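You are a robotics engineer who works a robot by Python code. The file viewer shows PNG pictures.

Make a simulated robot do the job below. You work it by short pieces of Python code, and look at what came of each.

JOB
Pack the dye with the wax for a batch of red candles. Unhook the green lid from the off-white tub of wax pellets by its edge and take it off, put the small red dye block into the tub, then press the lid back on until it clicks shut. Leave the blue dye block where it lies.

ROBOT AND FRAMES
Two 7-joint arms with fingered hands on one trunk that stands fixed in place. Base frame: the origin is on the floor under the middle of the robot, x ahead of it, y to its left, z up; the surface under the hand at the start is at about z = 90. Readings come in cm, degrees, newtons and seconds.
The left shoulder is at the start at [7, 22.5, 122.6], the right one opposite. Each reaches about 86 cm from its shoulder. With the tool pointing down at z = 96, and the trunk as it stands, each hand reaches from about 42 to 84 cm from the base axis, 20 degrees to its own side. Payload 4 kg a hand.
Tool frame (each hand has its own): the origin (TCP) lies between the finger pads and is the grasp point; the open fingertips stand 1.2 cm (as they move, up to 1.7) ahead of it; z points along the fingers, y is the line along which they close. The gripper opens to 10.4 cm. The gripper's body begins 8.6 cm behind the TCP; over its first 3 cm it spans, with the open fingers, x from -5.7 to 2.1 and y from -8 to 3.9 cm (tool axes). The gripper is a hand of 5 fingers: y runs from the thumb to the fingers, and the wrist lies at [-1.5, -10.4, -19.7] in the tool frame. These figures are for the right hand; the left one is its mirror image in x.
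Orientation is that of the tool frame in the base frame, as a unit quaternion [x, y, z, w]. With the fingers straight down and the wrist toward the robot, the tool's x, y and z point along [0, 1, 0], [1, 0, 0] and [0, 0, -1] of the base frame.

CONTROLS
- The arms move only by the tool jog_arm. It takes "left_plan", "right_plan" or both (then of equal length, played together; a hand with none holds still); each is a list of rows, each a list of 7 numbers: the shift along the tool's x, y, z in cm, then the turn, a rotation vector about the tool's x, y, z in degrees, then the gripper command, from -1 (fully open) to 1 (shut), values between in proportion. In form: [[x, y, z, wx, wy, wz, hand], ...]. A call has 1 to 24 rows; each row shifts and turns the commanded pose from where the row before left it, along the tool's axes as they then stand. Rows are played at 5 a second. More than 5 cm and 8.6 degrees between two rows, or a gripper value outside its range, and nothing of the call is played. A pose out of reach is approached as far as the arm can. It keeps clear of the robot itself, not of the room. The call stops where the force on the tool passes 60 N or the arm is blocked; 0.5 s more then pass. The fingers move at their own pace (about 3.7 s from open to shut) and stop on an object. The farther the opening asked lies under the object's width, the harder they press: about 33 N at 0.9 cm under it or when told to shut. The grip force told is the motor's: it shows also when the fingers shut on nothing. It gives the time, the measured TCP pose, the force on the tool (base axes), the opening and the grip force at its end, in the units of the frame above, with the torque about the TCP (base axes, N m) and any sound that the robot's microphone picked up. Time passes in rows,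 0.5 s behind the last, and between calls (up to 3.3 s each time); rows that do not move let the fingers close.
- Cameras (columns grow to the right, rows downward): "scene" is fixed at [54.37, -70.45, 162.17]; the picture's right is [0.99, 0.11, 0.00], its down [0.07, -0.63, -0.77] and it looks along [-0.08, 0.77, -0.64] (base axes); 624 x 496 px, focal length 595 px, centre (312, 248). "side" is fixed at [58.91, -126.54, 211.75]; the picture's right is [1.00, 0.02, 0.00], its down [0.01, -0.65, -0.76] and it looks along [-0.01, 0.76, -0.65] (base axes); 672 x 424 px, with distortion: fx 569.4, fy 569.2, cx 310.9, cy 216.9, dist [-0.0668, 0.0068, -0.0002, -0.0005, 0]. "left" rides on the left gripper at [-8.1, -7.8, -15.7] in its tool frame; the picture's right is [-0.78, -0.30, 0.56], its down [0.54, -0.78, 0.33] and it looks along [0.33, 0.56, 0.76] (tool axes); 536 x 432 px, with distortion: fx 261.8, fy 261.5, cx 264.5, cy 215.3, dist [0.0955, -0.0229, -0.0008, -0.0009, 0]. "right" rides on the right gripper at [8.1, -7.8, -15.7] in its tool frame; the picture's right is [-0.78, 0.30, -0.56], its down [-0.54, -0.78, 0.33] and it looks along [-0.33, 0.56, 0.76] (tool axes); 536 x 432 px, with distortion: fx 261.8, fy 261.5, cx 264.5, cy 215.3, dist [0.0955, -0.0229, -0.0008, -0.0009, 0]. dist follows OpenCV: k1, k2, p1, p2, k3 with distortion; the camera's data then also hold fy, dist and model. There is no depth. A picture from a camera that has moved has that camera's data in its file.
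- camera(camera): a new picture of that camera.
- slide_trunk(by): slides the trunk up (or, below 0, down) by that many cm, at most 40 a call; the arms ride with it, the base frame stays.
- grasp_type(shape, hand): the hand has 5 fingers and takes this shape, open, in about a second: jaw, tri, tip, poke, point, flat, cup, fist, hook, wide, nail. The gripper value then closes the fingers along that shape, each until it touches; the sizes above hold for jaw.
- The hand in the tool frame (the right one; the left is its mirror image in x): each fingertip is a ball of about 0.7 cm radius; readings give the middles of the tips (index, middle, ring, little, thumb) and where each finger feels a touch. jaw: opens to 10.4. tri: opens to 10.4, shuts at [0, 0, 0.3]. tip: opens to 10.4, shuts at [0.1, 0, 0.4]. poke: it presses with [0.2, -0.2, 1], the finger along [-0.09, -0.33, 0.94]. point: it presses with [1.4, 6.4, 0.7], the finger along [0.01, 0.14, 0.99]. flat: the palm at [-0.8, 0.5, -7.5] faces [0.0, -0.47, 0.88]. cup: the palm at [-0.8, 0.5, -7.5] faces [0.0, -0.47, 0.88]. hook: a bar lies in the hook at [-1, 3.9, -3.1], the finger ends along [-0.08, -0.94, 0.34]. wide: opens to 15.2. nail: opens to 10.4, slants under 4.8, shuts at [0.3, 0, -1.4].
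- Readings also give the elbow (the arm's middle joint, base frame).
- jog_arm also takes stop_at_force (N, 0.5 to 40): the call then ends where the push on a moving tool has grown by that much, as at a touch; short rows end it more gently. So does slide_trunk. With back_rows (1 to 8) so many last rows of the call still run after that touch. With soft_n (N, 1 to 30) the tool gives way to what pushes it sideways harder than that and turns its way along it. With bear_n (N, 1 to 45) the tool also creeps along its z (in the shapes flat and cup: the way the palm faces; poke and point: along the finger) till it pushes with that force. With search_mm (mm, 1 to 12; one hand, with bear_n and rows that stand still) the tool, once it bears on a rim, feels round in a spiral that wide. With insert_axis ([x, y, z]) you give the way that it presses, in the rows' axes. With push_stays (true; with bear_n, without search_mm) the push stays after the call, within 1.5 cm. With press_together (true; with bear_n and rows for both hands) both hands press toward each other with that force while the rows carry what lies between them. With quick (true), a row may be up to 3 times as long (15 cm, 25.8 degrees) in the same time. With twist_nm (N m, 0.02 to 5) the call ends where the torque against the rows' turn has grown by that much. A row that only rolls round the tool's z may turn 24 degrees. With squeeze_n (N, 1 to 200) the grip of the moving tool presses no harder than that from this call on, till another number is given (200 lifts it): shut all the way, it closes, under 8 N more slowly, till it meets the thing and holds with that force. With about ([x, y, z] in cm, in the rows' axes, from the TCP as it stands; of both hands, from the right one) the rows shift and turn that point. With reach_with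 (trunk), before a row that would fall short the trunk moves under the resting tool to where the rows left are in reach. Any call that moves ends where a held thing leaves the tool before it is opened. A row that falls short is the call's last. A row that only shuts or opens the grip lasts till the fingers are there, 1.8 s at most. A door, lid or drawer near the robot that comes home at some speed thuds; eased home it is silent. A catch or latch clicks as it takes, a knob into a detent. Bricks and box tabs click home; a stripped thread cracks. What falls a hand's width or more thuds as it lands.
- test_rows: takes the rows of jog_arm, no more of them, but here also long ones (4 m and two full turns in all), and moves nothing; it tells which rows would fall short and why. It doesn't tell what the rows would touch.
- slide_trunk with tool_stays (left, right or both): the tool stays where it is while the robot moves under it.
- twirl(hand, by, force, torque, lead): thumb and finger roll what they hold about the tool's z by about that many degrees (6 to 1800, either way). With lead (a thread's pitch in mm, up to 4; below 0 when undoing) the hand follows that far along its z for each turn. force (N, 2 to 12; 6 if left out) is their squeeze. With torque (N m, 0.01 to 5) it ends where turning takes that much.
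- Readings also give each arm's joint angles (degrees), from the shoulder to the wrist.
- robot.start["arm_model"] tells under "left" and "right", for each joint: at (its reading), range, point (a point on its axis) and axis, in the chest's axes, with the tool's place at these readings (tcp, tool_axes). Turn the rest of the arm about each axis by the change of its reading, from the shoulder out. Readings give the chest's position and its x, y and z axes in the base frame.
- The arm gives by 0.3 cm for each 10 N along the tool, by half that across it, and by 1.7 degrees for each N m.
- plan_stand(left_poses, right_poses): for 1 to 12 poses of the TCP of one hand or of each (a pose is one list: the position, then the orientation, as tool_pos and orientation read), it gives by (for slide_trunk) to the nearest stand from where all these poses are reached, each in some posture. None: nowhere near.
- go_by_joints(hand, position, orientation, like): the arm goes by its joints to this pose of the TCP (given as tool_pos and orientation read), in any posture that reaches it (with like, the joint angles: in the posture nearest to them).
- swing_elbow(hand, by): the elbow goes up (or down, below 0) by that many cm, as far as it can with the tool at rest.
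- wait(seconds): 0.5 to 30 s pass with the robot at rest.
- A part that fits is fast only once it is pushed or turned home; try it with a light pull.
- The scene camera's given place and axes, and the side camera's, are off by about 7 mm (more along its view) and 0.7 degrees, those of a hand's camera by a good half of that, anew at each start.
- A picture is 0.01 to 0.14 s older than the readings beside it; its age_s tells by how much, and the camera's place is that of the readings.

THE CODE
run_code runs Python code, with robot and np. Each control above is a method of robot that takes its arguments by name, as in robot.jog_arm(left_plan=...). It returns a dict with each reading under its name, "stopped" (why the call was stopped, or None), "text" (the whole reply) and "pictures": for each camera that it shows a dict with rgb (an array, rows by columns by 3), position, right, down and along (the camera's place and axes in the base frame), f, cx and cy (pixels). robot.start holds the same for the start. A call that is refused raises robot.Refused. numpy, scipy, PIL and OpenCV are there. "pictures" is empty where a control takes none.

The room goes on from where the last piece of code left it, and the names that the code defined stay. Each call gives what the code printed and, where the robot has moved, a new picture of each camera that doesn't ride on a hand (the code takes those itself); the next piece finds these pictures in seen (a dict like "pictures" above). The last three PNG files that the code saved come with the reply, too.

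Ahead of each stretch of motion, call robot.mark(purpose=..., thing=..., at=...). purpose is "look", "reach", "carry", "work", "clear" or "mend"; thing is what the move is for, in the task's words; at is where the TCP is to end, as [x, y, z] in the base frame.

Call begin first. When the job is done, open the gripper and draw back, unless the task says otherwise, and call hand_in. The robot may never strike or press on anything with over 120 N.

Request:
begin()

```text
The code runs in /workdir/runs/start0.
time_s: 0.0
left_tool_pos: [56.58, 11.05, 129.55]
left_orientation: [0.707, 0.707, 0.001, 0.0]
left_force: [0.2, 0.0, -0.5]
left_torque: [0.02, -0.01, -0.02]
left_width: 10.38
left_gripper_force: 0.1
left_shape: jaw
left_fingertips: [[-0.65, 5.84, 0.31], [1.1, 5.98, 0.4], [2.84, 5.99, 0.05], [4.33, 5.73, -1.88], [-0.05, -5.91, 0.16]]
left_joint angles: [100.7, 24.4, -55.1, 89.3, 64.1, -110.9, 52.6]
left_elbow: [37.27, 34.79, 129.41]
right_tool_pos: [47.84, -37.9, 124.3]
right_orientation: [0.707, 0.708, 0.0, 0.0]
right_force: [0.4, 0.1, 0.9]
right_torque: [-0.03, -0.03, -0.02]
right_width: 10.35
right_gripper_force: 0.1
right_shape: jaw
right_fingertips: [[0.61, 5.84, 0.31], [-1.05, 5.82, 0.39], [-2.83, 5.91, -0.02], [-4.26, 5.7, -1.86], [0.08, -5.94, 0.19]]
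right_joint angles: [72.5, 63.2, -23.0, 108.2, 73.2, -110.7, 28.4]
right_elbow: [22.46, -51.33, 119.56]
trunk travel left (down, up): [-72.1, 21.9]
chest position: [0.01, -0.01, 122.61]
chest axes: [[1.0, -0.0002, -0.0002], [0.0002, 1.0, 0.0001], [0.0002, -0.0001, 1.0]]
at 0 s; pictures: scene, side
```

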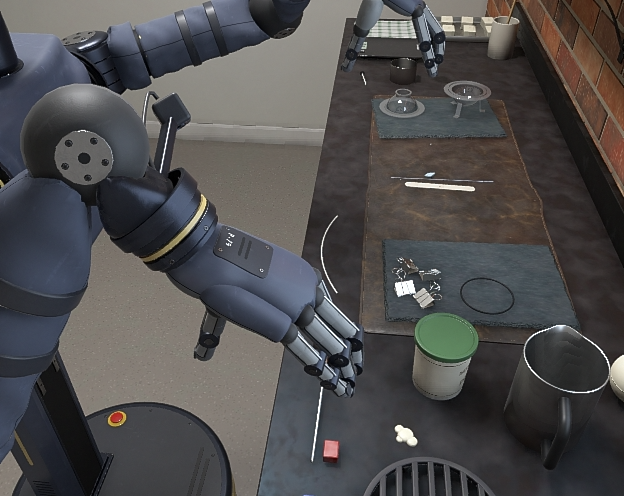

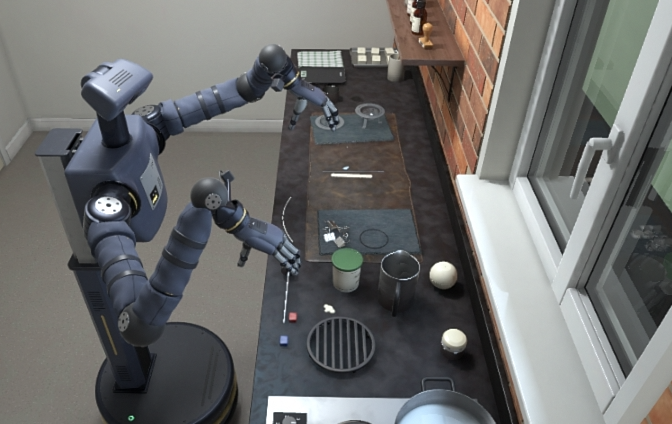

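```python
from PIL import Image
import cv2
S=robot.start
print(S.keys())
for k,p in S['pictures'].items():
    print(k,{a:(b if a!='rgb' else b.shape) for a,b in p.items()})
print(S['arm_model'])
def crop(p,box,s,name):
    im=Image.fromarray(np.asarray(p['rgb']).astype(np.uint8)).crop(box)
    im=im.resize((int(im.width*s),int(im.height*s)),Image.BICUBIC); im.save(name)
crop(S['pictures']['scene'],(390,290,510,420),7,'a.png')
r=robot.camera(camera='right'); pr=r['pictures']['right']
l=robot.camera(camera='left'); pl=l['pictures']['left']
crop(pr,(0,0,536,432),2,'b.png');crop(pl,(0,0,536,432),2,'c.png')
print({a:b for a,b in pr.items() if a!='rgb'})
```

```text
dict_keys(['stopped', 'text', 'time_s', 'left_tool_pos', 'left_orientation', 'left_force', 'left_torque', 'left_width', 'left_gripper_force', 'left_shape', 'left_fingertips', 'left_joint angles', 'left_elbow', 'right_tool_pos', 'right_orientation', 'right_force', 'right_torque', 'right_width', 'right_gripper_force', 'right_shape', 'right_fingertips', 'right_joint angles', 'right_elbow', 'trunk travel left (down, up)', 'chest position', 'chest axes', 'pictures', 'arm_model'])
scene {'position': array([ 54.37, -70.45, 162.17]), 'right': array([0.9944, 0.1054, 0.    ]), 'down': array([ 0.067 , -0.6324, -0.7717]), 'along': array([-0.0813,  0.7674, -0.636 ]), 'f': 595.0, 'cx': 312.0, 'cy': 248.0, 'age_s': 0.036, 'rgb': (496, 624, 3)}
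right {'position': array([ 40.07, -29.82, 140.06]), 'right': array([ 0.2981, -0.7773,  0.554 ]), 'down': array([-0.7771, -0.5346, -0.332 ]), 'along': array([ 0.5543, -0.3315, -0.7635]), 'f': 261.8, 'cx': 264.5, 'cy': 215.3, 'fy': 261.5, 'dist': array([ 0.0955, -0.0229, -0.0008, -0.0009,  0.    ]), 'model': 'radial', 'age_s': 0.03, 'rgb': (432, 536, 3)}
left {'position': array([ 48.68,   2.88, 145.26]), 'right': array([-0.2962, -0.7763, -0.5564]), 'down': array([-0.7776,  0.5343, -0.3315]), 'along': array([ 0.5546,  0.3345, -0.7619]), 'f': 261.8, 'cx': 264.5, 'cy': 215.3, 'fy': 261.5, 'dist': array([ 0.0955, -0.0229, -0.0008, -0.0009,  0.    ]), 'model': 'radial', 'age_s': 0.027, 'rgb': (432, 536, 3)}
side {'position': array([  58.91, -126.54,  211.75]), 'right': array([0.9998, 0.0179, 0.    ]), 'down': array([ 0.0116, -0.646 , -0.7633]), 'along': array([-0.0137,  0.7631, -0.6461]), 'f': 569.4, 'cx': 310.9, 'cy': 216.9, 'fy': 569.2, 'dist': array([-0.0668,  0.0068, -0.0002, -0.0005,  0.    ]), 'model': 'radial', 'age_s': 0.048, 'rgb': (424, 672, 3)}
{'left': {'at': [100.69, 24.39, -55.15, 89.25, 64.11, -110.9, 52.58], 'range': [[-66.0, 170.0], [-23.0, 147.0], [-147.0, 147.0], [2.0, 144.0], [-164.0, 164.0], [-115.0, 115.0], [-172.0, 172.0]], 'point': [[6.98, 15.51, 0.01], [6.98, 22.51, 0.01], [15.84, 26.6, 1.68], [36.96, 34.65, 6.84], [41.11, 28.13, 13.37], [46.14, 12.49, 26.58], [49.45, 12.49, 22.19]], 'axis': [[0.0, -1.0, 0.0001], [-0.1858, 0.0001, 0.9826], [-0.8949, -0.4129, -0.1691], [0.3843, -0.5205, -0.7625], [-0.2385, 0.7419, -0.6267], [-0.6345, -0.6075, -0.4778], [-0.6018, 0.0004, 0.7987]], 'slides': [False, False, False, False, False, False, False], 'tcp': [56.58, 10.98, 6.86], 'tool_axes': [[0.0003, 1.0, -0.0003], [1.0, -0.0003, -0.0001], [-0.0001, -0.0003, -1.0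]]}, 'right': {'at': [72.48, 63.17, -23.0, 108.18, 73.21, -110.65, 28.45], 'range': [[-66.0, 170.0], [-23.0, 147.0], [-147.0, 147.0], [2.0, 144.0], [-164.0, 164.0], [-115.0, 115.0], [-172.0, 172.0]], 'point': [[6.98, -15.49, 0.01], [6.98, -22.49, 0.01], [11.24, -31.32, -1.33], [22.4, -51.58, -2.92], [28.01, -48.74, 5.01], [37.38, -39.34, 21.38], [40.69, -39.34, 16.99]], 'axis': [[0.0, -1.0, 0.0001], [-0.3008, -0.0001, -0.9537], [0.4304, -0.8924, -0.1356], [-0.6659, -0.4153, 0.6197], [0.4447, 0.446, 0.7767], [0.3811, -0.879, 0.2865], [0.6016, 0.0005, -0.7988]], 'slides': [False, False, False, False, False, False, False], 'tcp': [47.82, -37.83, 1.66], 'tool_axes': [[-0.0007, 1.0, 0.0001], [1.0, 0.0007, -0.0003], [-0.0003, 0.0001, -1.0]]}}
{'position': array([ 40.07, -29.82, 140.06]), 'right': array([ 0.2981, -0.7773,  0.554 ]), 'down': array([-0.7771, -0.5346, -0.332 ]), 'along': array([ 0.5543, -0.3315, -0.7635]), 'f': 261.8, 'cx': 264.5, 'cy': 215.3, 'fy': 261.5, 'dist': array([ 0.0955, -0.0229, -0.0008, -0.0009,  0.    ]), 'model': 'radial', 'age_s': 0.03}
at 0 s; pictures: a.png, b.png, c.png
```

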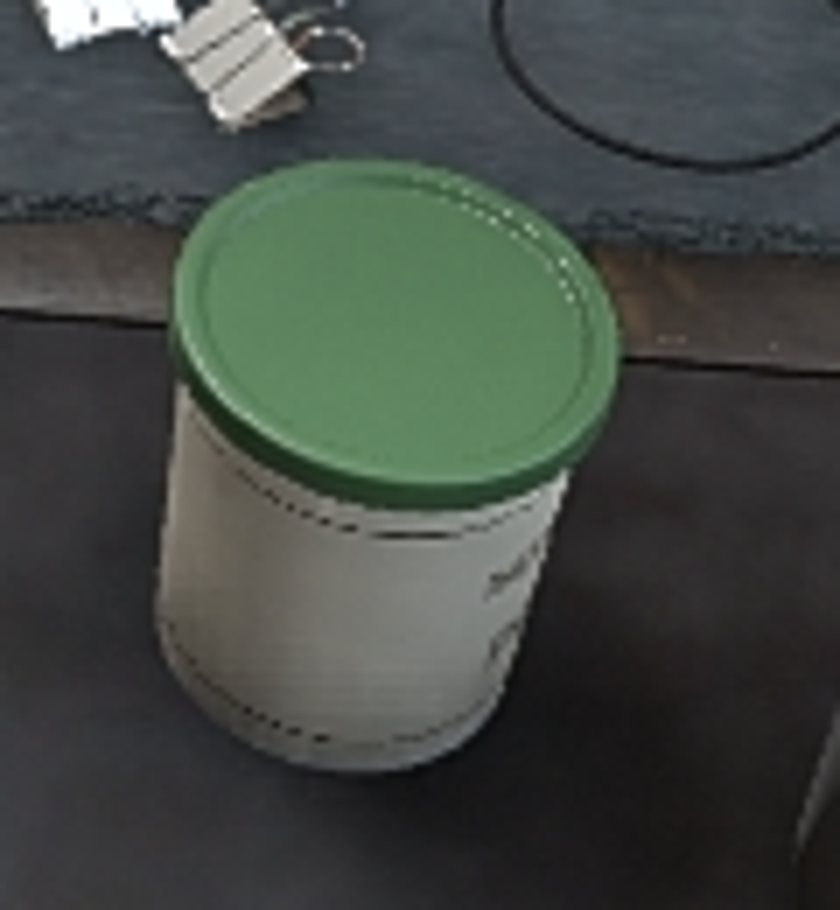

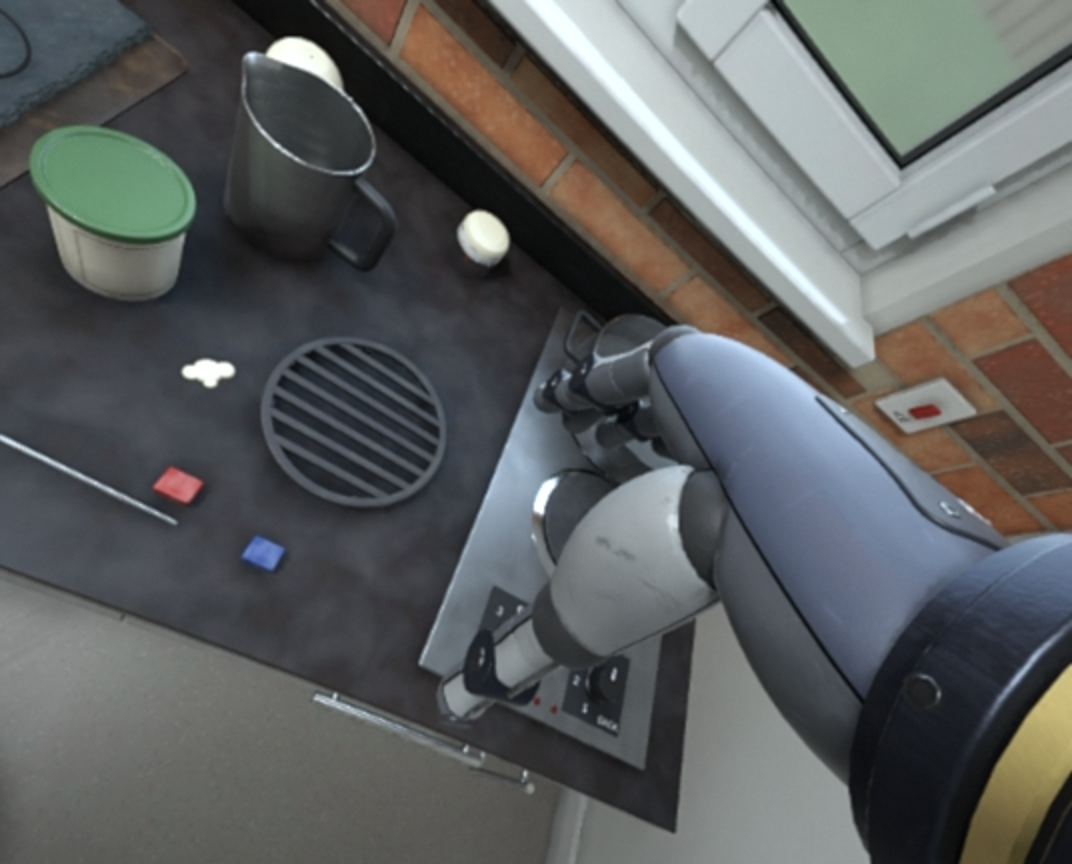

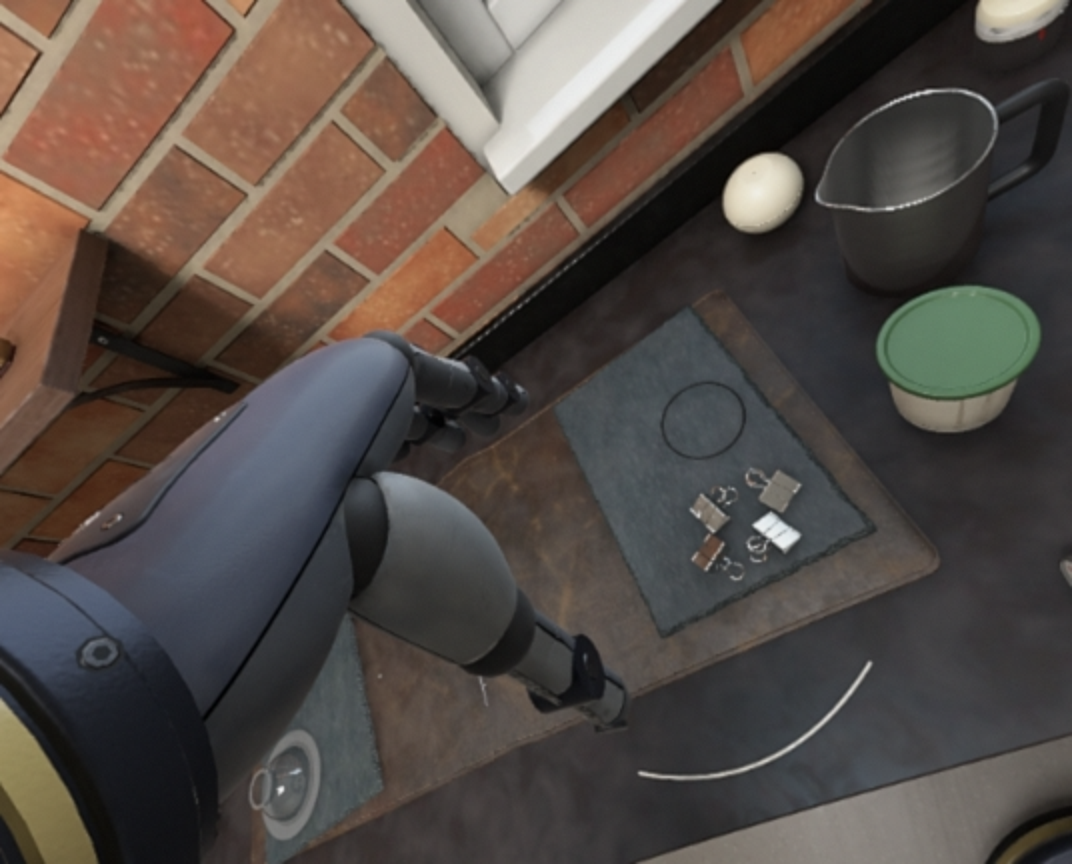

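```python
from scipy.spatial.transform import Rotation as R
from scipy.optimize import least_squares
def K(p): return np.array([[p['f'],0,p['cx']],[0,p.get('fy',p['f']),p['cy']],[0,0,1.]])
def D(p): return np.array(p.get('dist',np.zeros(5)),float)
def Rm(p): return np.array([p['right'],p['down'],p['along']],float)
def ray(p,u,v):
    x=cv2.undistortPoints(np.array([[[u,v]]],float),K(p),D(p))[0,0]
    d=Rm(p).T@np.array([x[0],x[1],1.]); return np.array(p['position'],float),d/np.linalg.norm(d)
def onz(p,u,v,z):
    o,d=ray(p,u,v); return o+d*(z-o[2])/d[2]
def proj(p,P):
    P=np.atleast_2d(np.array(P,float)); Q=(P-np.array(p['position']))@Rm(p).T
    return cv2.projectPoints(Q,np.zeros(3),np.zeros(3),K(p),D(p))[0][:,0]
def tri(obs):
    A=np.zeros((3,3));b=np.zeros(3)
    for p,u,v in obs:
        o,d=ray(p,u,v);M=np.eye(3)-np.outer(d,d);A+=M;b+=M@o
    X=np.linalg.solve(A,b); return X,[np.round(proj(p,X)[0]-[u,v],1) for p,u,v in obs]
P0=dict(S['pictures']); P0['right']=pr;P0['left']=pl
def greenmask(p):
    im=np.asarray(p['rgb']).astype(float)
    m=((im[...,1]-np.maximum(im[...,0],im[...,2]))>0.13*im[...,1]+2)&(im[...,1]>25)
    return m.astype(np.uint8)
def comp(m,u,v):
    n,lab=cv2.connectedComponents(m); return (lab==lab[int(v),int(u)]).astype(np.uint8)
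seeds={'scene':(446,336),'side':(347,260),'right':(56,90),'left':(480,170)}
cont={}
tiles=[]
for k,(u,v) in seeds.items():
    m=comp(greenmask(P0[k]),u,v)
    c=max(cv2.findContours(m,cv2.RETR_EXTERNAL,cv2.CHAIN_APPROX_NONE)[0],key=len)[:,0]
    cont[k]=c; print(k,cv2.fitEllipse(c))
print(tri([(P0[k],*cv2.fitEllipse(cont[k])[0]) for k in cont]))
print('red',tri([(P0['scene'],331.5,449),(P0['side'],292.5,316),(P0['right'],89,242)]))
print('blue',tri([(P0['side'],283.5,340),(P0['right'],131.5,276)]))
crop(P0['right'],(0,45,120,165),8,'a.png');crop(P0['left'],(420,125,536,235),8,'b.png');crop(P0['side'],(270,235,430,360),6,'c.png')
```

```text
scene ((445.9026794433594, 337.2366638183594), (48.21389389038086, 65.33061218261719), 105.03272247314453)
side ((346.7283020019531, 259.56024169921875), (22.087142944335938, 30.910816192626953), 93.91477966308594)
right ((54.86311721801758, 91.68003845214844), (51.3787841796875, 86.65859985351562), 113.84908294677734)
left ((478.675048828125, 170.43699645996094), (55.795005798339844, 82.52345275878906), 81.791748046875)
(array([ 67.00967013, -11.22903188,  98.80289837]), [array([-1.8, -2.9]), array([ 0.1, -0.9]), array([8. , 5.4]), array([-3.4,  1.8])])
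red (array([ 52.26233608, -24.88443037,  89.57211774]), [array([ 0.3, -2.9]), array([0.9, 0.7]), array([0.2, 2.1])])
blue (array([ 50.23586818, -32.97873381,  89.82073655]), [array([ 1. , -0.3]), array([-0.5,  1.7])])
at 0 s; pictures: a.png, b.png, c.png
```

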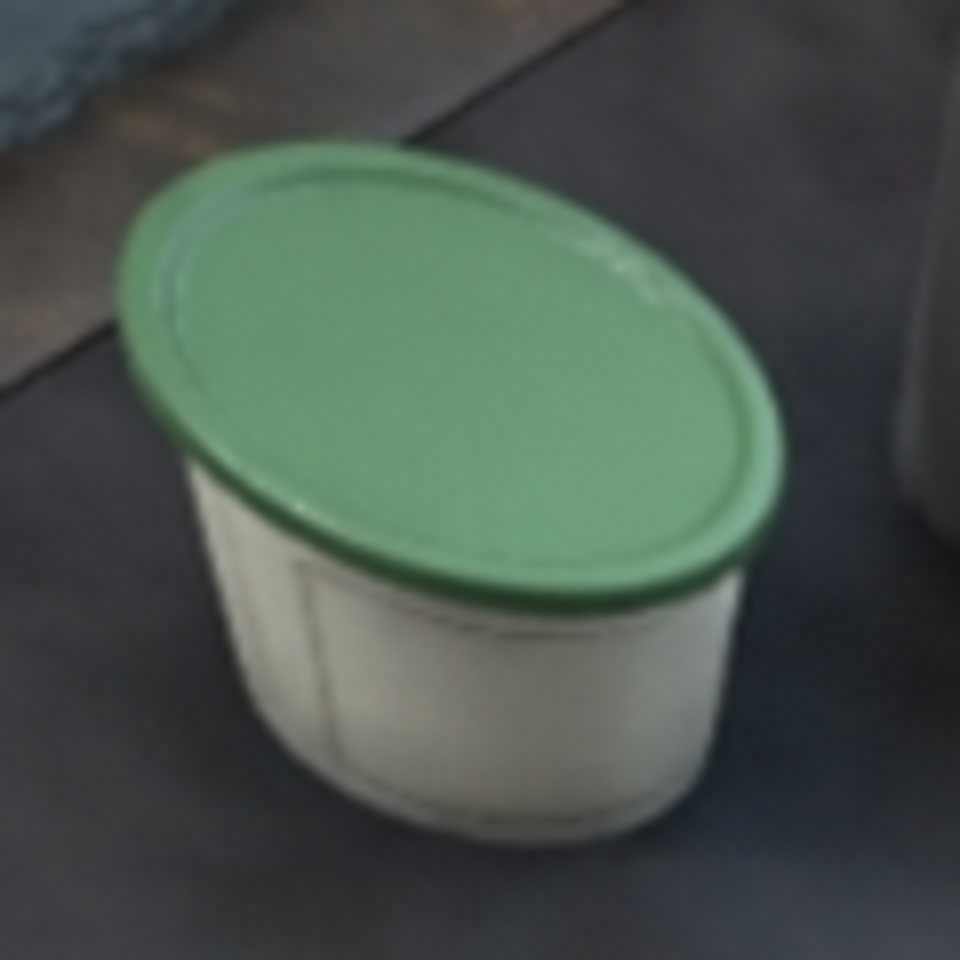

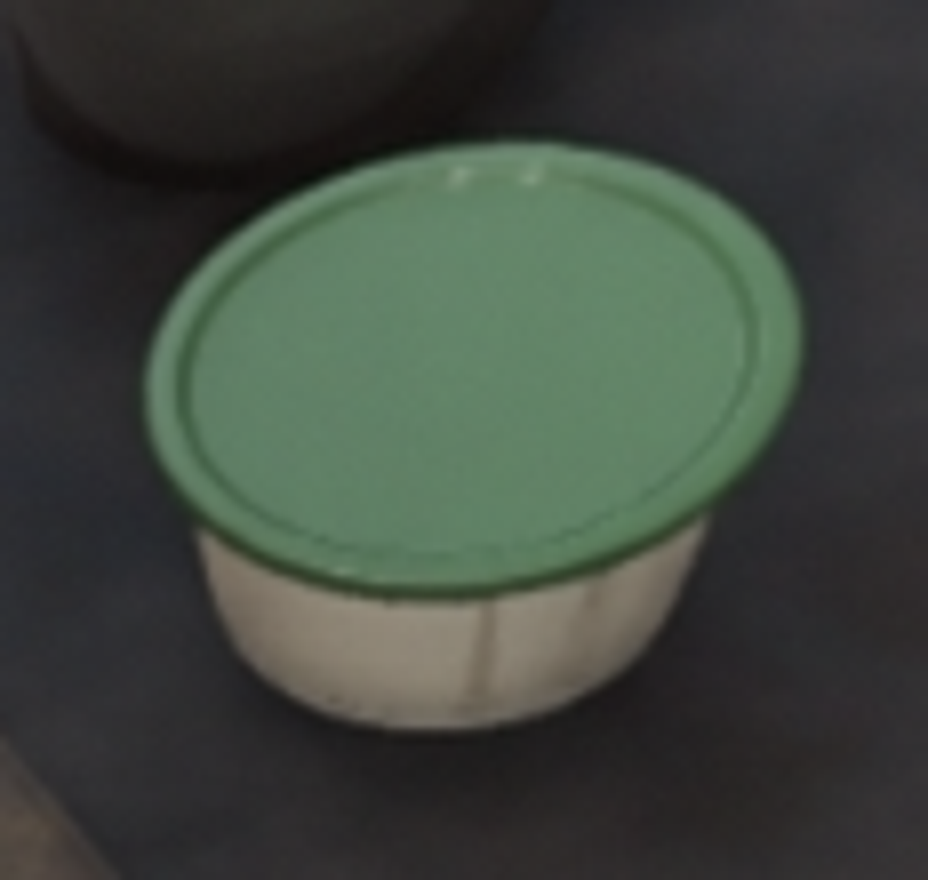

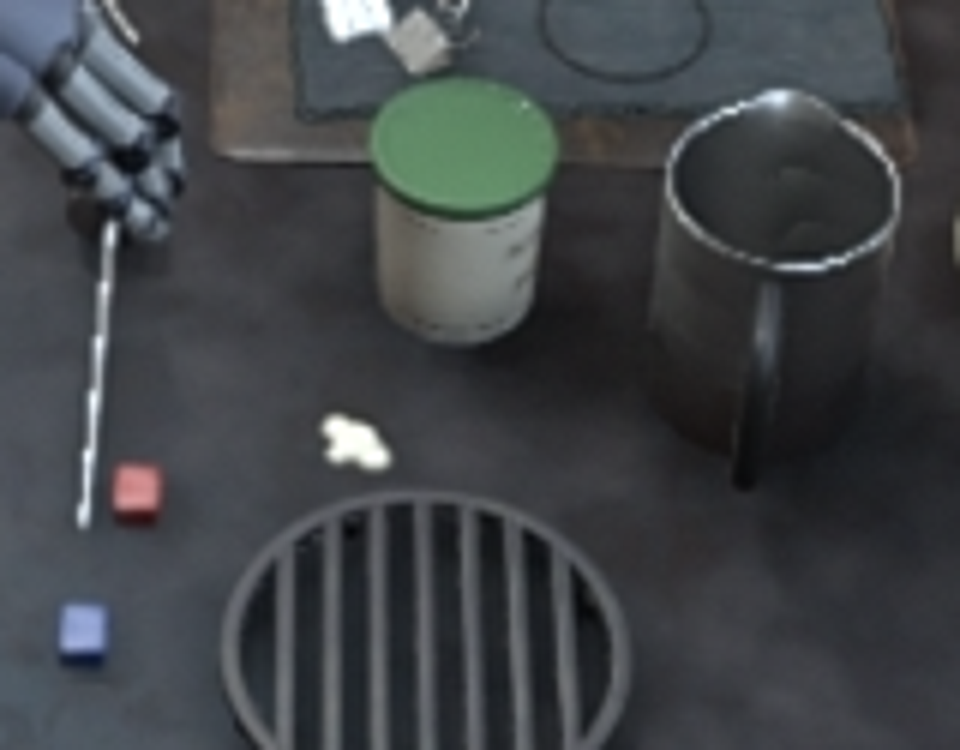

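```python
from PIL import ImageDraw
def cropg(p,box,s,name,gamma=0.7,pts=None,step=20):
    a=(255*(np.asarray(p['rgb'])/255.)**gamma).astype(np.uint8)
    im=Image.fromarray(a).crop(box)
    im=im.resize((int(im.width*s),int(im.height*s)),Image.BICUBIC)
    d=ImageDraw.Draw(im)
    for u in range(-(-box[0]//step)*step,box[2],step):
        x=(u+.5-box[0])*s; d.line([x,0,x,8],fill=(255,255,0)); d.text((x+2,8),str(u),fill=(255,255,0))
    for v in range(-(-box[1]//step)*step,box[3],step):
        y=(v+.5-box[1])*s; d.line([0,y,8,y],fill=(255,255,0)); d.text((10,y-5),str(v),fill=(255,255,0))
    if pts is not None:
        for q in pts:
            x=(q[0]+.5-box[0])*s;y=(q[1]+.5-box[1])*s; d.ellipse([x-1.5,y-1.5,x+1.5,y+1.5],fill=(255,0,255))
    im.save(name)
cropg(P0['scene'],(290,190,624,496),3.5,'a.png')
cropg(P0['side'],(230,180,480,390),4.5,'b.png')
cropg(P0['left'],(260,20,536,400),3.2,'c.png')
```

```text
at 0 s; pictures: a.png, b.png, c.png
```

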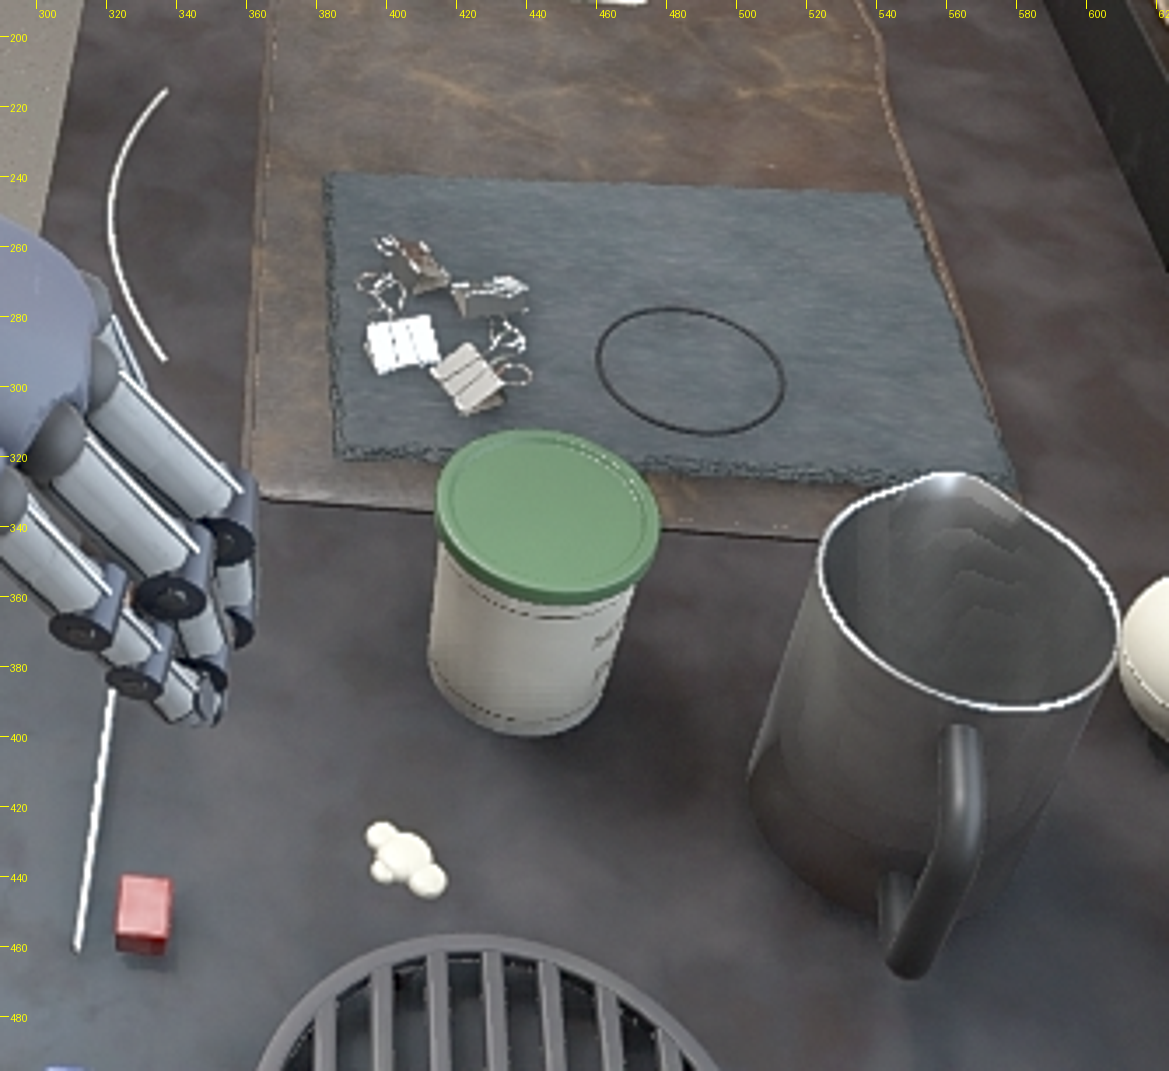

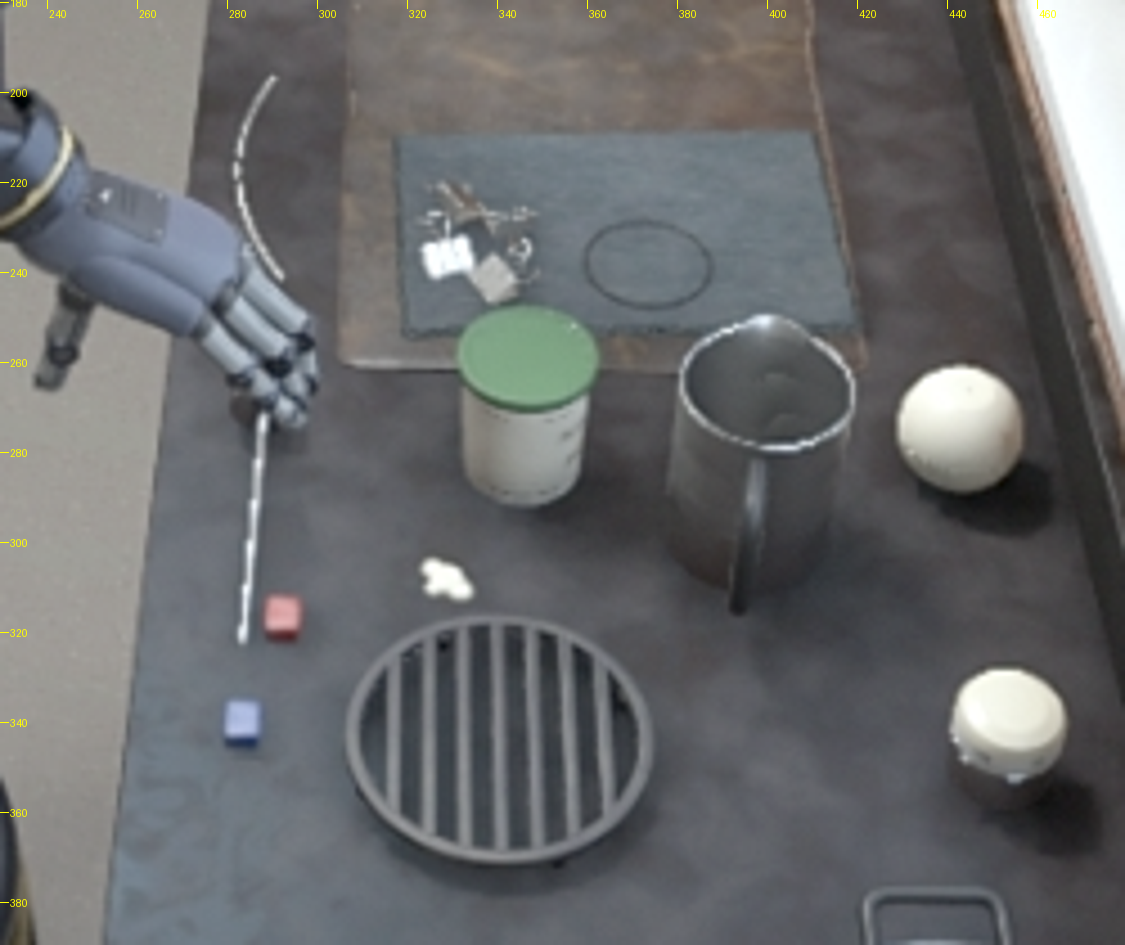

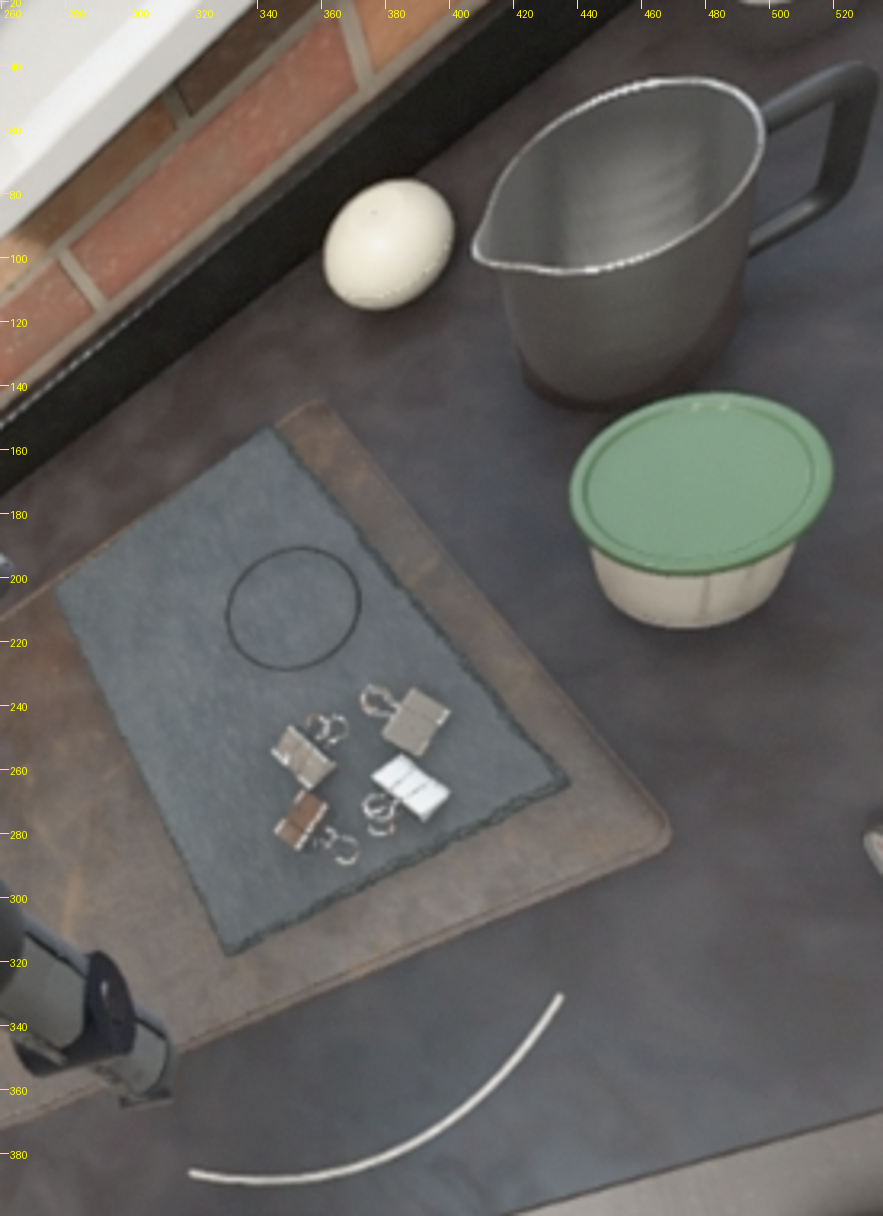

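```python
def tips(r,h):
    return np.array(r[h+'_tool_pos'])+R.from_quat(r[h+'_orientation']).apply(np.array(r[h+'_fingertips']))
T=np.vstack([tips(S,'left'),tips(S,'right')])
cropg(P0['right'],(0,0,300,380),3.2,'a.png',pts=proj(P0['right'],T[5:]))
cropg(P0['scene'],(180,0,470,410),3,'b.png',pts=proj(P0['scene'],T))
cropg(P0['side'],(220,90,360,290),5.5,'c.png',pts=proj(P0['side'],T))
print(proj(P0['scene'],T),proj(P0['side'],T),proj(P0['right'],T[5:]),proj(P0['left'],T[:5]))
```

```text
[[431.44229825  65.99239971]
 [431.76450292  61.6877238 ]
 [431.54970804  54.50592647]
 [430.90906658  37.16489279]
 [346.89103786  59.85275061]
 [345.56598159 348.87491741]
 [344.05175546 365.01414495]
 [343.95577661 379.424709  ]
 [340.80436189 378.99659489]
 [205.89131125 341.60036483]] [[332.36873825 125.24149325]
 [332.79030475 122.26037584]
 [332.77975822 117.98878631]
 [331.94807659 109.30995263]
 [290.15097698 123.30079731]
 [294.34523099 259.11201978]
 [293.96606179 264.73473756]
 [294.02469115 269.27194274]
 [292.59397703 267.975334  ]
 [240.49853445 259.75599746]] [[275.71231018 200.60883373]
 [289.62197549 211.59767307]
 [307.81632159 220.0342678 ]
 [334.6131397  224.01108546]
 [229.46772468 353.10402357]] [[252.78584827 199.38622525]
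 [237.78972655 209.58665626]
 [220.70912862 218.68194477]
 [192.80015148 223.10157814]
 [297.10798219 350.63308862]]
at 0 s; pictures: a.png, b.png, c.png
```

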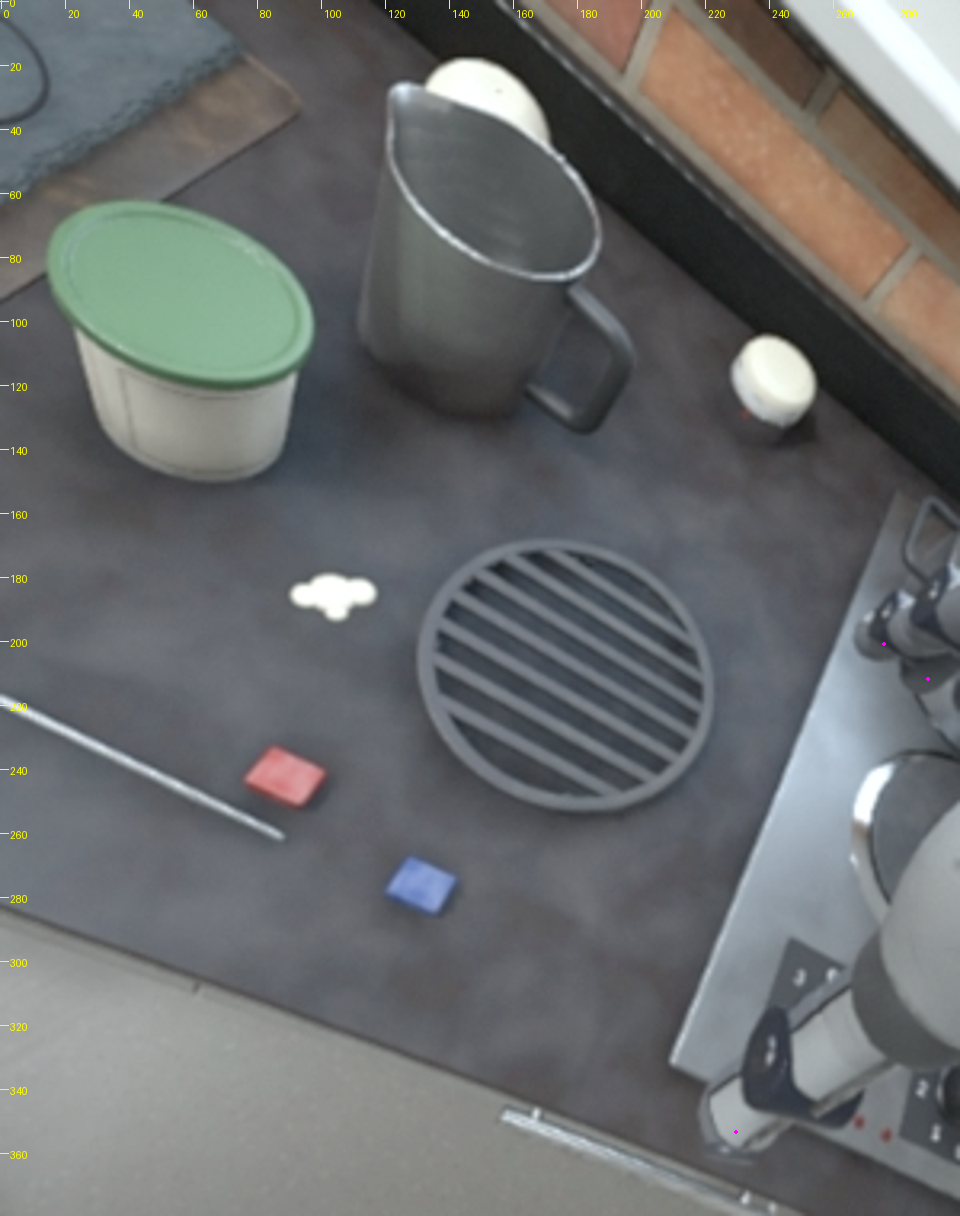

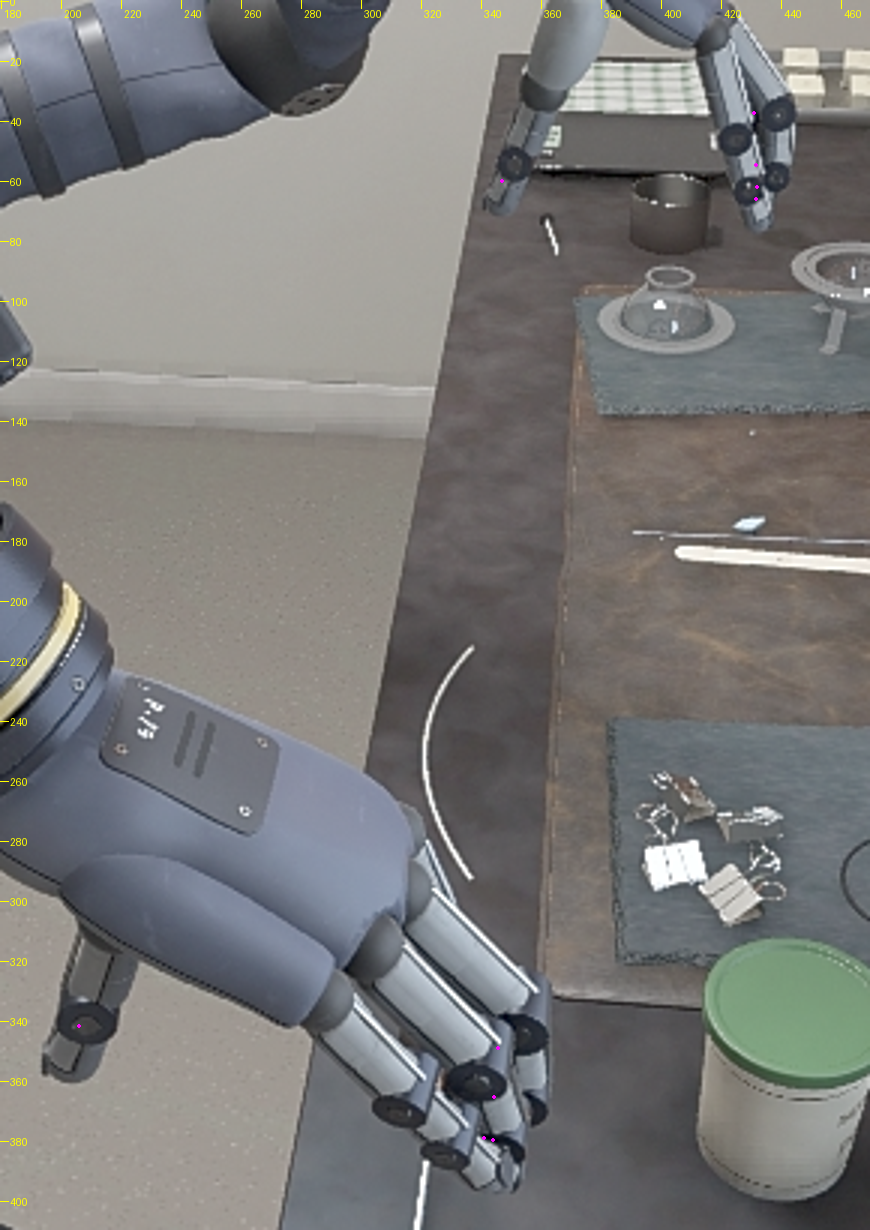

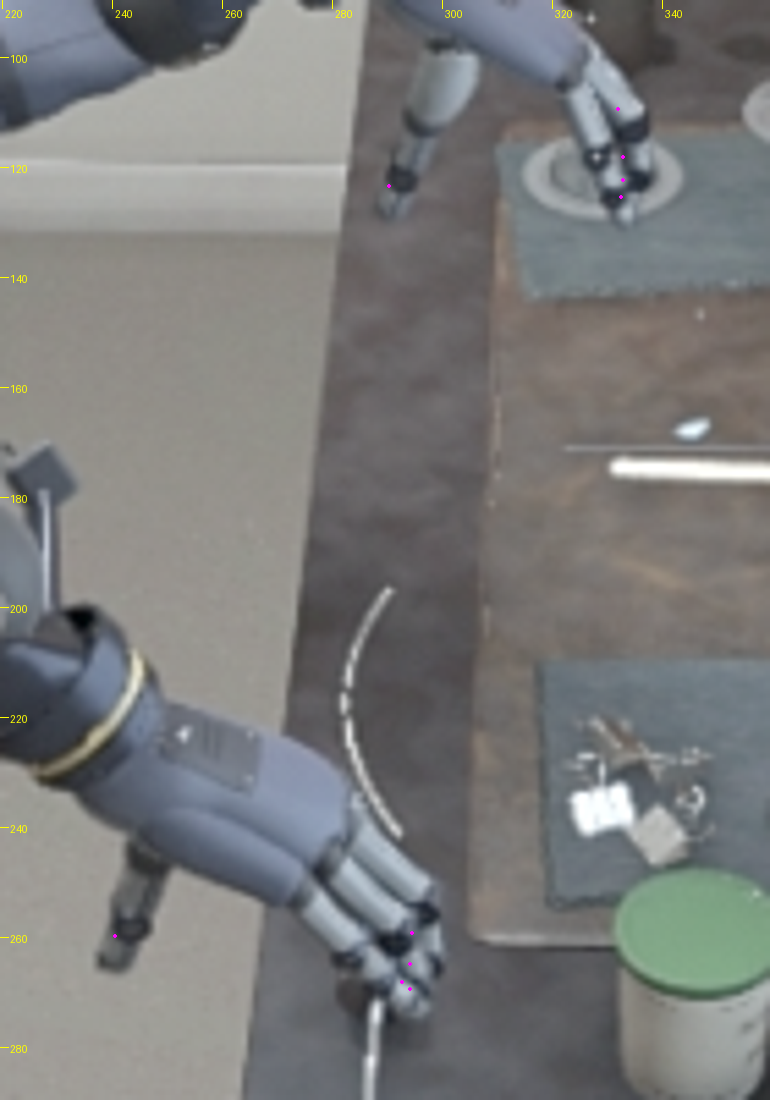

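```python
raw={'scene':((290,190),3.5,dict(wA=(166,91),wB=(165,359),sNW=(325,172),sNE=(906,194),ring=(690,371),cw=(401,344),cg=(467,378),blob=(405,857),lobe=(428,880),lobe2=(382,836),rod=(78,951),red=(145,906),spout=(952,475))),
'side':((230,180),4.5,dict(wA=(274,77),wB=(281,277),sNW=(394,135),sNE=(812,131),ring=(648,264),cw=(447,257),cg=(493,278),blob=(445,578),lobe=(461,590),rod=(242,642),red=(283,612),blue=(242,718),spout=(765,317),ball=(960,429),triv=(499,739),mSE=(866,372),jar=(1008,712))),
'left':((260,20),3.2,dict(wA=(190,1172),wB=(560,996),sNW=(229,955),sNE=(54,592),ring=(294,608),cw=(411,787),cg=(415,721),ball=(389,244),spout=(474,254),mSE=(320,399))),
'right':((0,0),3.2,dict(blob=(331,591),lobe=(361,592),lobe2=(304,595),rod=(283,837),red=(283,774),blue=(421,884),spout=(398,86),triv=(567,672),mSE=(301,108),jar=(778,373)))}
obs=[(k,n,b[0]+x/s-.5,b[1]+y/s-.5) for k,(b,s,d) in raw.items() for n,(x,y) in d.items()]
known=[('scene',T[9],180+72/3-.5,1058/3-.5),('scene',T[4],180+500/3-.5,200/3-.5),('scene',T[0],180+760/3-.5,215/3-.5),
('side',T[9],220+117/5.5-.5,90+955/5.5-.5),('side',T[4],220+392/5.5-.5,90+205/5.5-.5),('side',T[0],220+623/5.5-.5,90+213/5.5-.5)]
names=sorted({o[1] for o in obs}); cams=list(raw)
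def corr(p,c):
    q=dict(p); M=Rm(p); M2=R.from_rotvec(np.radians(c[3:])).as_matrix()@M
    q['position']=np.array(p['position'])+M.T@c[:3]; q['right'],q['down'],q['along']=M2; return q
X0=np.array([tri([(P0[k],u,v) for k,m,u,v in obs if m==n])[0] for n in names])
def res(x):
    C={k:corr(P0[k],x[6*i:6*i+6]) for i,k in enumerate(cams)}; X=x[24:-1].reshape(-1,3); r=[]
    for k,n,u,v in obs: r+=list((proj(C[k],X[names.index(n)])[0]-[u,v])/0.6)
    for k,Pk,u,v in known: r+=list((proj(C[k],Pk)[0]-[u,v])/(2 if k=='scene' else 1))
    for i,k in enumerate(cams):
        s=1 if k in('scene','side') else .55
        r+=list(x[6*i:6*i+6]/(s*np.array([.45,.45,.8,.45,.45,.45])))
    for n,h in dict(wA=.15,wB=.15,mSE=.2,blob=.3,lobe=.3,rod=.2).items(): r.append((X[names.index(n)][2]-h-x[-1])/.15)
    r.append((x[-1]-90)/.5)
    return np.array(r)
sol=least_squares(res,np.r_[np.zeros(24),X0.ravel(),90],loss='soft_l1')
CC={k:sol.x[6*i:6*i+6] for i,k in enumerate(cams)}
print({k:np.round(v,2) for k,v in CC.items()},sol.x[-1],sol.cost)
XP=dict(zip(names,sol.x[24:-1].reshape(-1,3)))
for n in names: print(n,np.round(XP[n],2))
print(np.round(res(sol.x)[:2*len(obs)+12]*.6,1))
C0={k:corr(P0[k],CC[k]) for k in cams}
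```

```text
{'scene': array([ 0.25, -0.46,  0.75, -0.36,  0.17, -0.09]), 'side': array([ 0.15, -0.23, -0.09, -0.22,  0.08,  0.2 ]), 'left': array([ 0.01,  0.07, -0.24, -0.01,  0.32, -0.21]), 'right': array([ 0.06,  0.16, -0.24,  0.11, -0.17, -0.24])} 89.87914450525737 15.750440629035094
ball [ 94.92 -11.12  93.97]
blob [ 62.03 -20.88  90.11]
blue [ 50.06 -32.89  91.24]
cg [65.22  4.72 92.05]
cw [62.06  6.94 91.92]
jar [ 93.92 -34.66  95.16]
lobe [ 62.9  -21.92  90.16]
lobe2 [ 61.15 -20.    90.01]
mSE [90.2  -2.17 90.07]
red [ 52.05 -24.81  91.16]
ring [76.12  7.07 91.34]
rod [ 49.66 -26.43  90.19]
sNE [89.56 22.92 90.82]
sNW [58.19 21.56 90.94]
spout [ 81.75 -10.96 103.59]
triv [ 65.05 -33.33  90.22]
wA [48.87 29.59 90.  ]
wB [50.45  6.63 90.05]
[ 0.3 -0.2 -0.2  0.1  0.1  0.  -0.4  0.3 -0.2  0.1 -0.   0.   0.2  0.
 -0.1 -0.4 -0.1  0.  -0.   0.   0.1  0.2  0.1 -0.1  0.4 -0.2  0.1 -0.1
  0.   0.  -0.  -0.   0.  -0.  -0.3  0.2 -0.1  0.  -0.2 -0.   0.3 -0.1
 -0.1  0.   0.2  0.2  0.   0.2  0.1 -0.   1.2 -0.4 -0.   0.  -0.1  0.1
 -1.   0.3  0.1 -0.1  0.2  0.2 -0.1 -0.1  0.   0.  -0.8 -0.7 -0.4 -0.4
 -0.1 -0.1  0.   0.1 -0.  -0.   1.9  0.3 -0.1  0.5  0.2  0.3  0.1 -0.2
  0.  -0.  -0.3  0.   0.   0.1 -0.   0.1 -0.4  0.1  0.  -0.1  1.1 -0.5
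 -0.   0.1 -0.1  0.1  0.2 -0.2 -0.2  0.1 -0.2 -0.3 -0.  -0.3  0.1  0.1]
at 0 s; pictures: none, as the robot has not moved
```

```python
from scipy.spatial import ConvexHull
from scipy import ndimage as ndi
th=np.linspace(0,2*np.pi,90,endpoint=False)
def circ(c,r,z): return np.c_[c[0]+r*np.cos(th),c[1]+r*np.sin(th),np.full(len(th),z)]
def green_edge(p,u,v,n=60,rmax=120):
    im=np.asarray(p['rgb']).astype(float); g=im[...,1]-(im[...,0]+im[...,2])/2
    out=[]
    for a in np.linspace(0,2*np.pi,n,endpoint=False):
        t=np.arange(0,rmax,.1); U=u+t*np.cos(a);V=v+t*np.sin(a)
        s=ndi.map_coordinates(g,[V,U],order=1)
        i=np.argmax(s<7)
        if i<30: continue
        lo=s[min(i+20,len(s)-1)]; hi=s[i-22]
        seg=s[i-22:i+20]; j=i-22+np.argmax(seg<(lo+hi)/2)
        out.append((U[j],V[j]))
    return np.array(out)
def sdist(pts2,E):
    h=ConvexHull(pts2).equations; return (E@h[:,:2].T+h[:,2]).max(1)
E0={k:green_edge(P0[k],*seeds[k]) for k in cams}
def rl(x): 
    M=np.vstack([circ(x[:2],x[3],x[2]),circ(x[:2],x[3],x[2]-x[4])])
    return np.concatenate([sdist(proj(C0[k],M),E0[k]) for k in cams])
s=least_squares(rl,[67,-11,99,4.5,.8],loss='soft_l1'); print(s.x,np.std(s.fun)); L=s.x
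M=np.vstack([circ(L[:2],L[3],L[2]),circ(L[:2],L[3],L[2]-L[4]),circ(L[:2],3.9,89.9),circ(L[:2],4.25,L[2]-L[4])[::3]])
cropg(P0['scene'],(390,290,510,420),7,'a.png',pts=proj(C0['scene'],M))
cropg(P0['right'],(0,45,120,165),8,'b.png',pts=proj(C0['right'],M))
cropg(P0['left'],(420,125,536,235),8,'c.png',pts=proj(C0['left'],M))
```

```text
[ 66.86169648 -10.95076251  99.99760427   4.44623313   0.74815366] 0.5352982665712336
at 0 s; pictures: a.png, b.png, c.png
```

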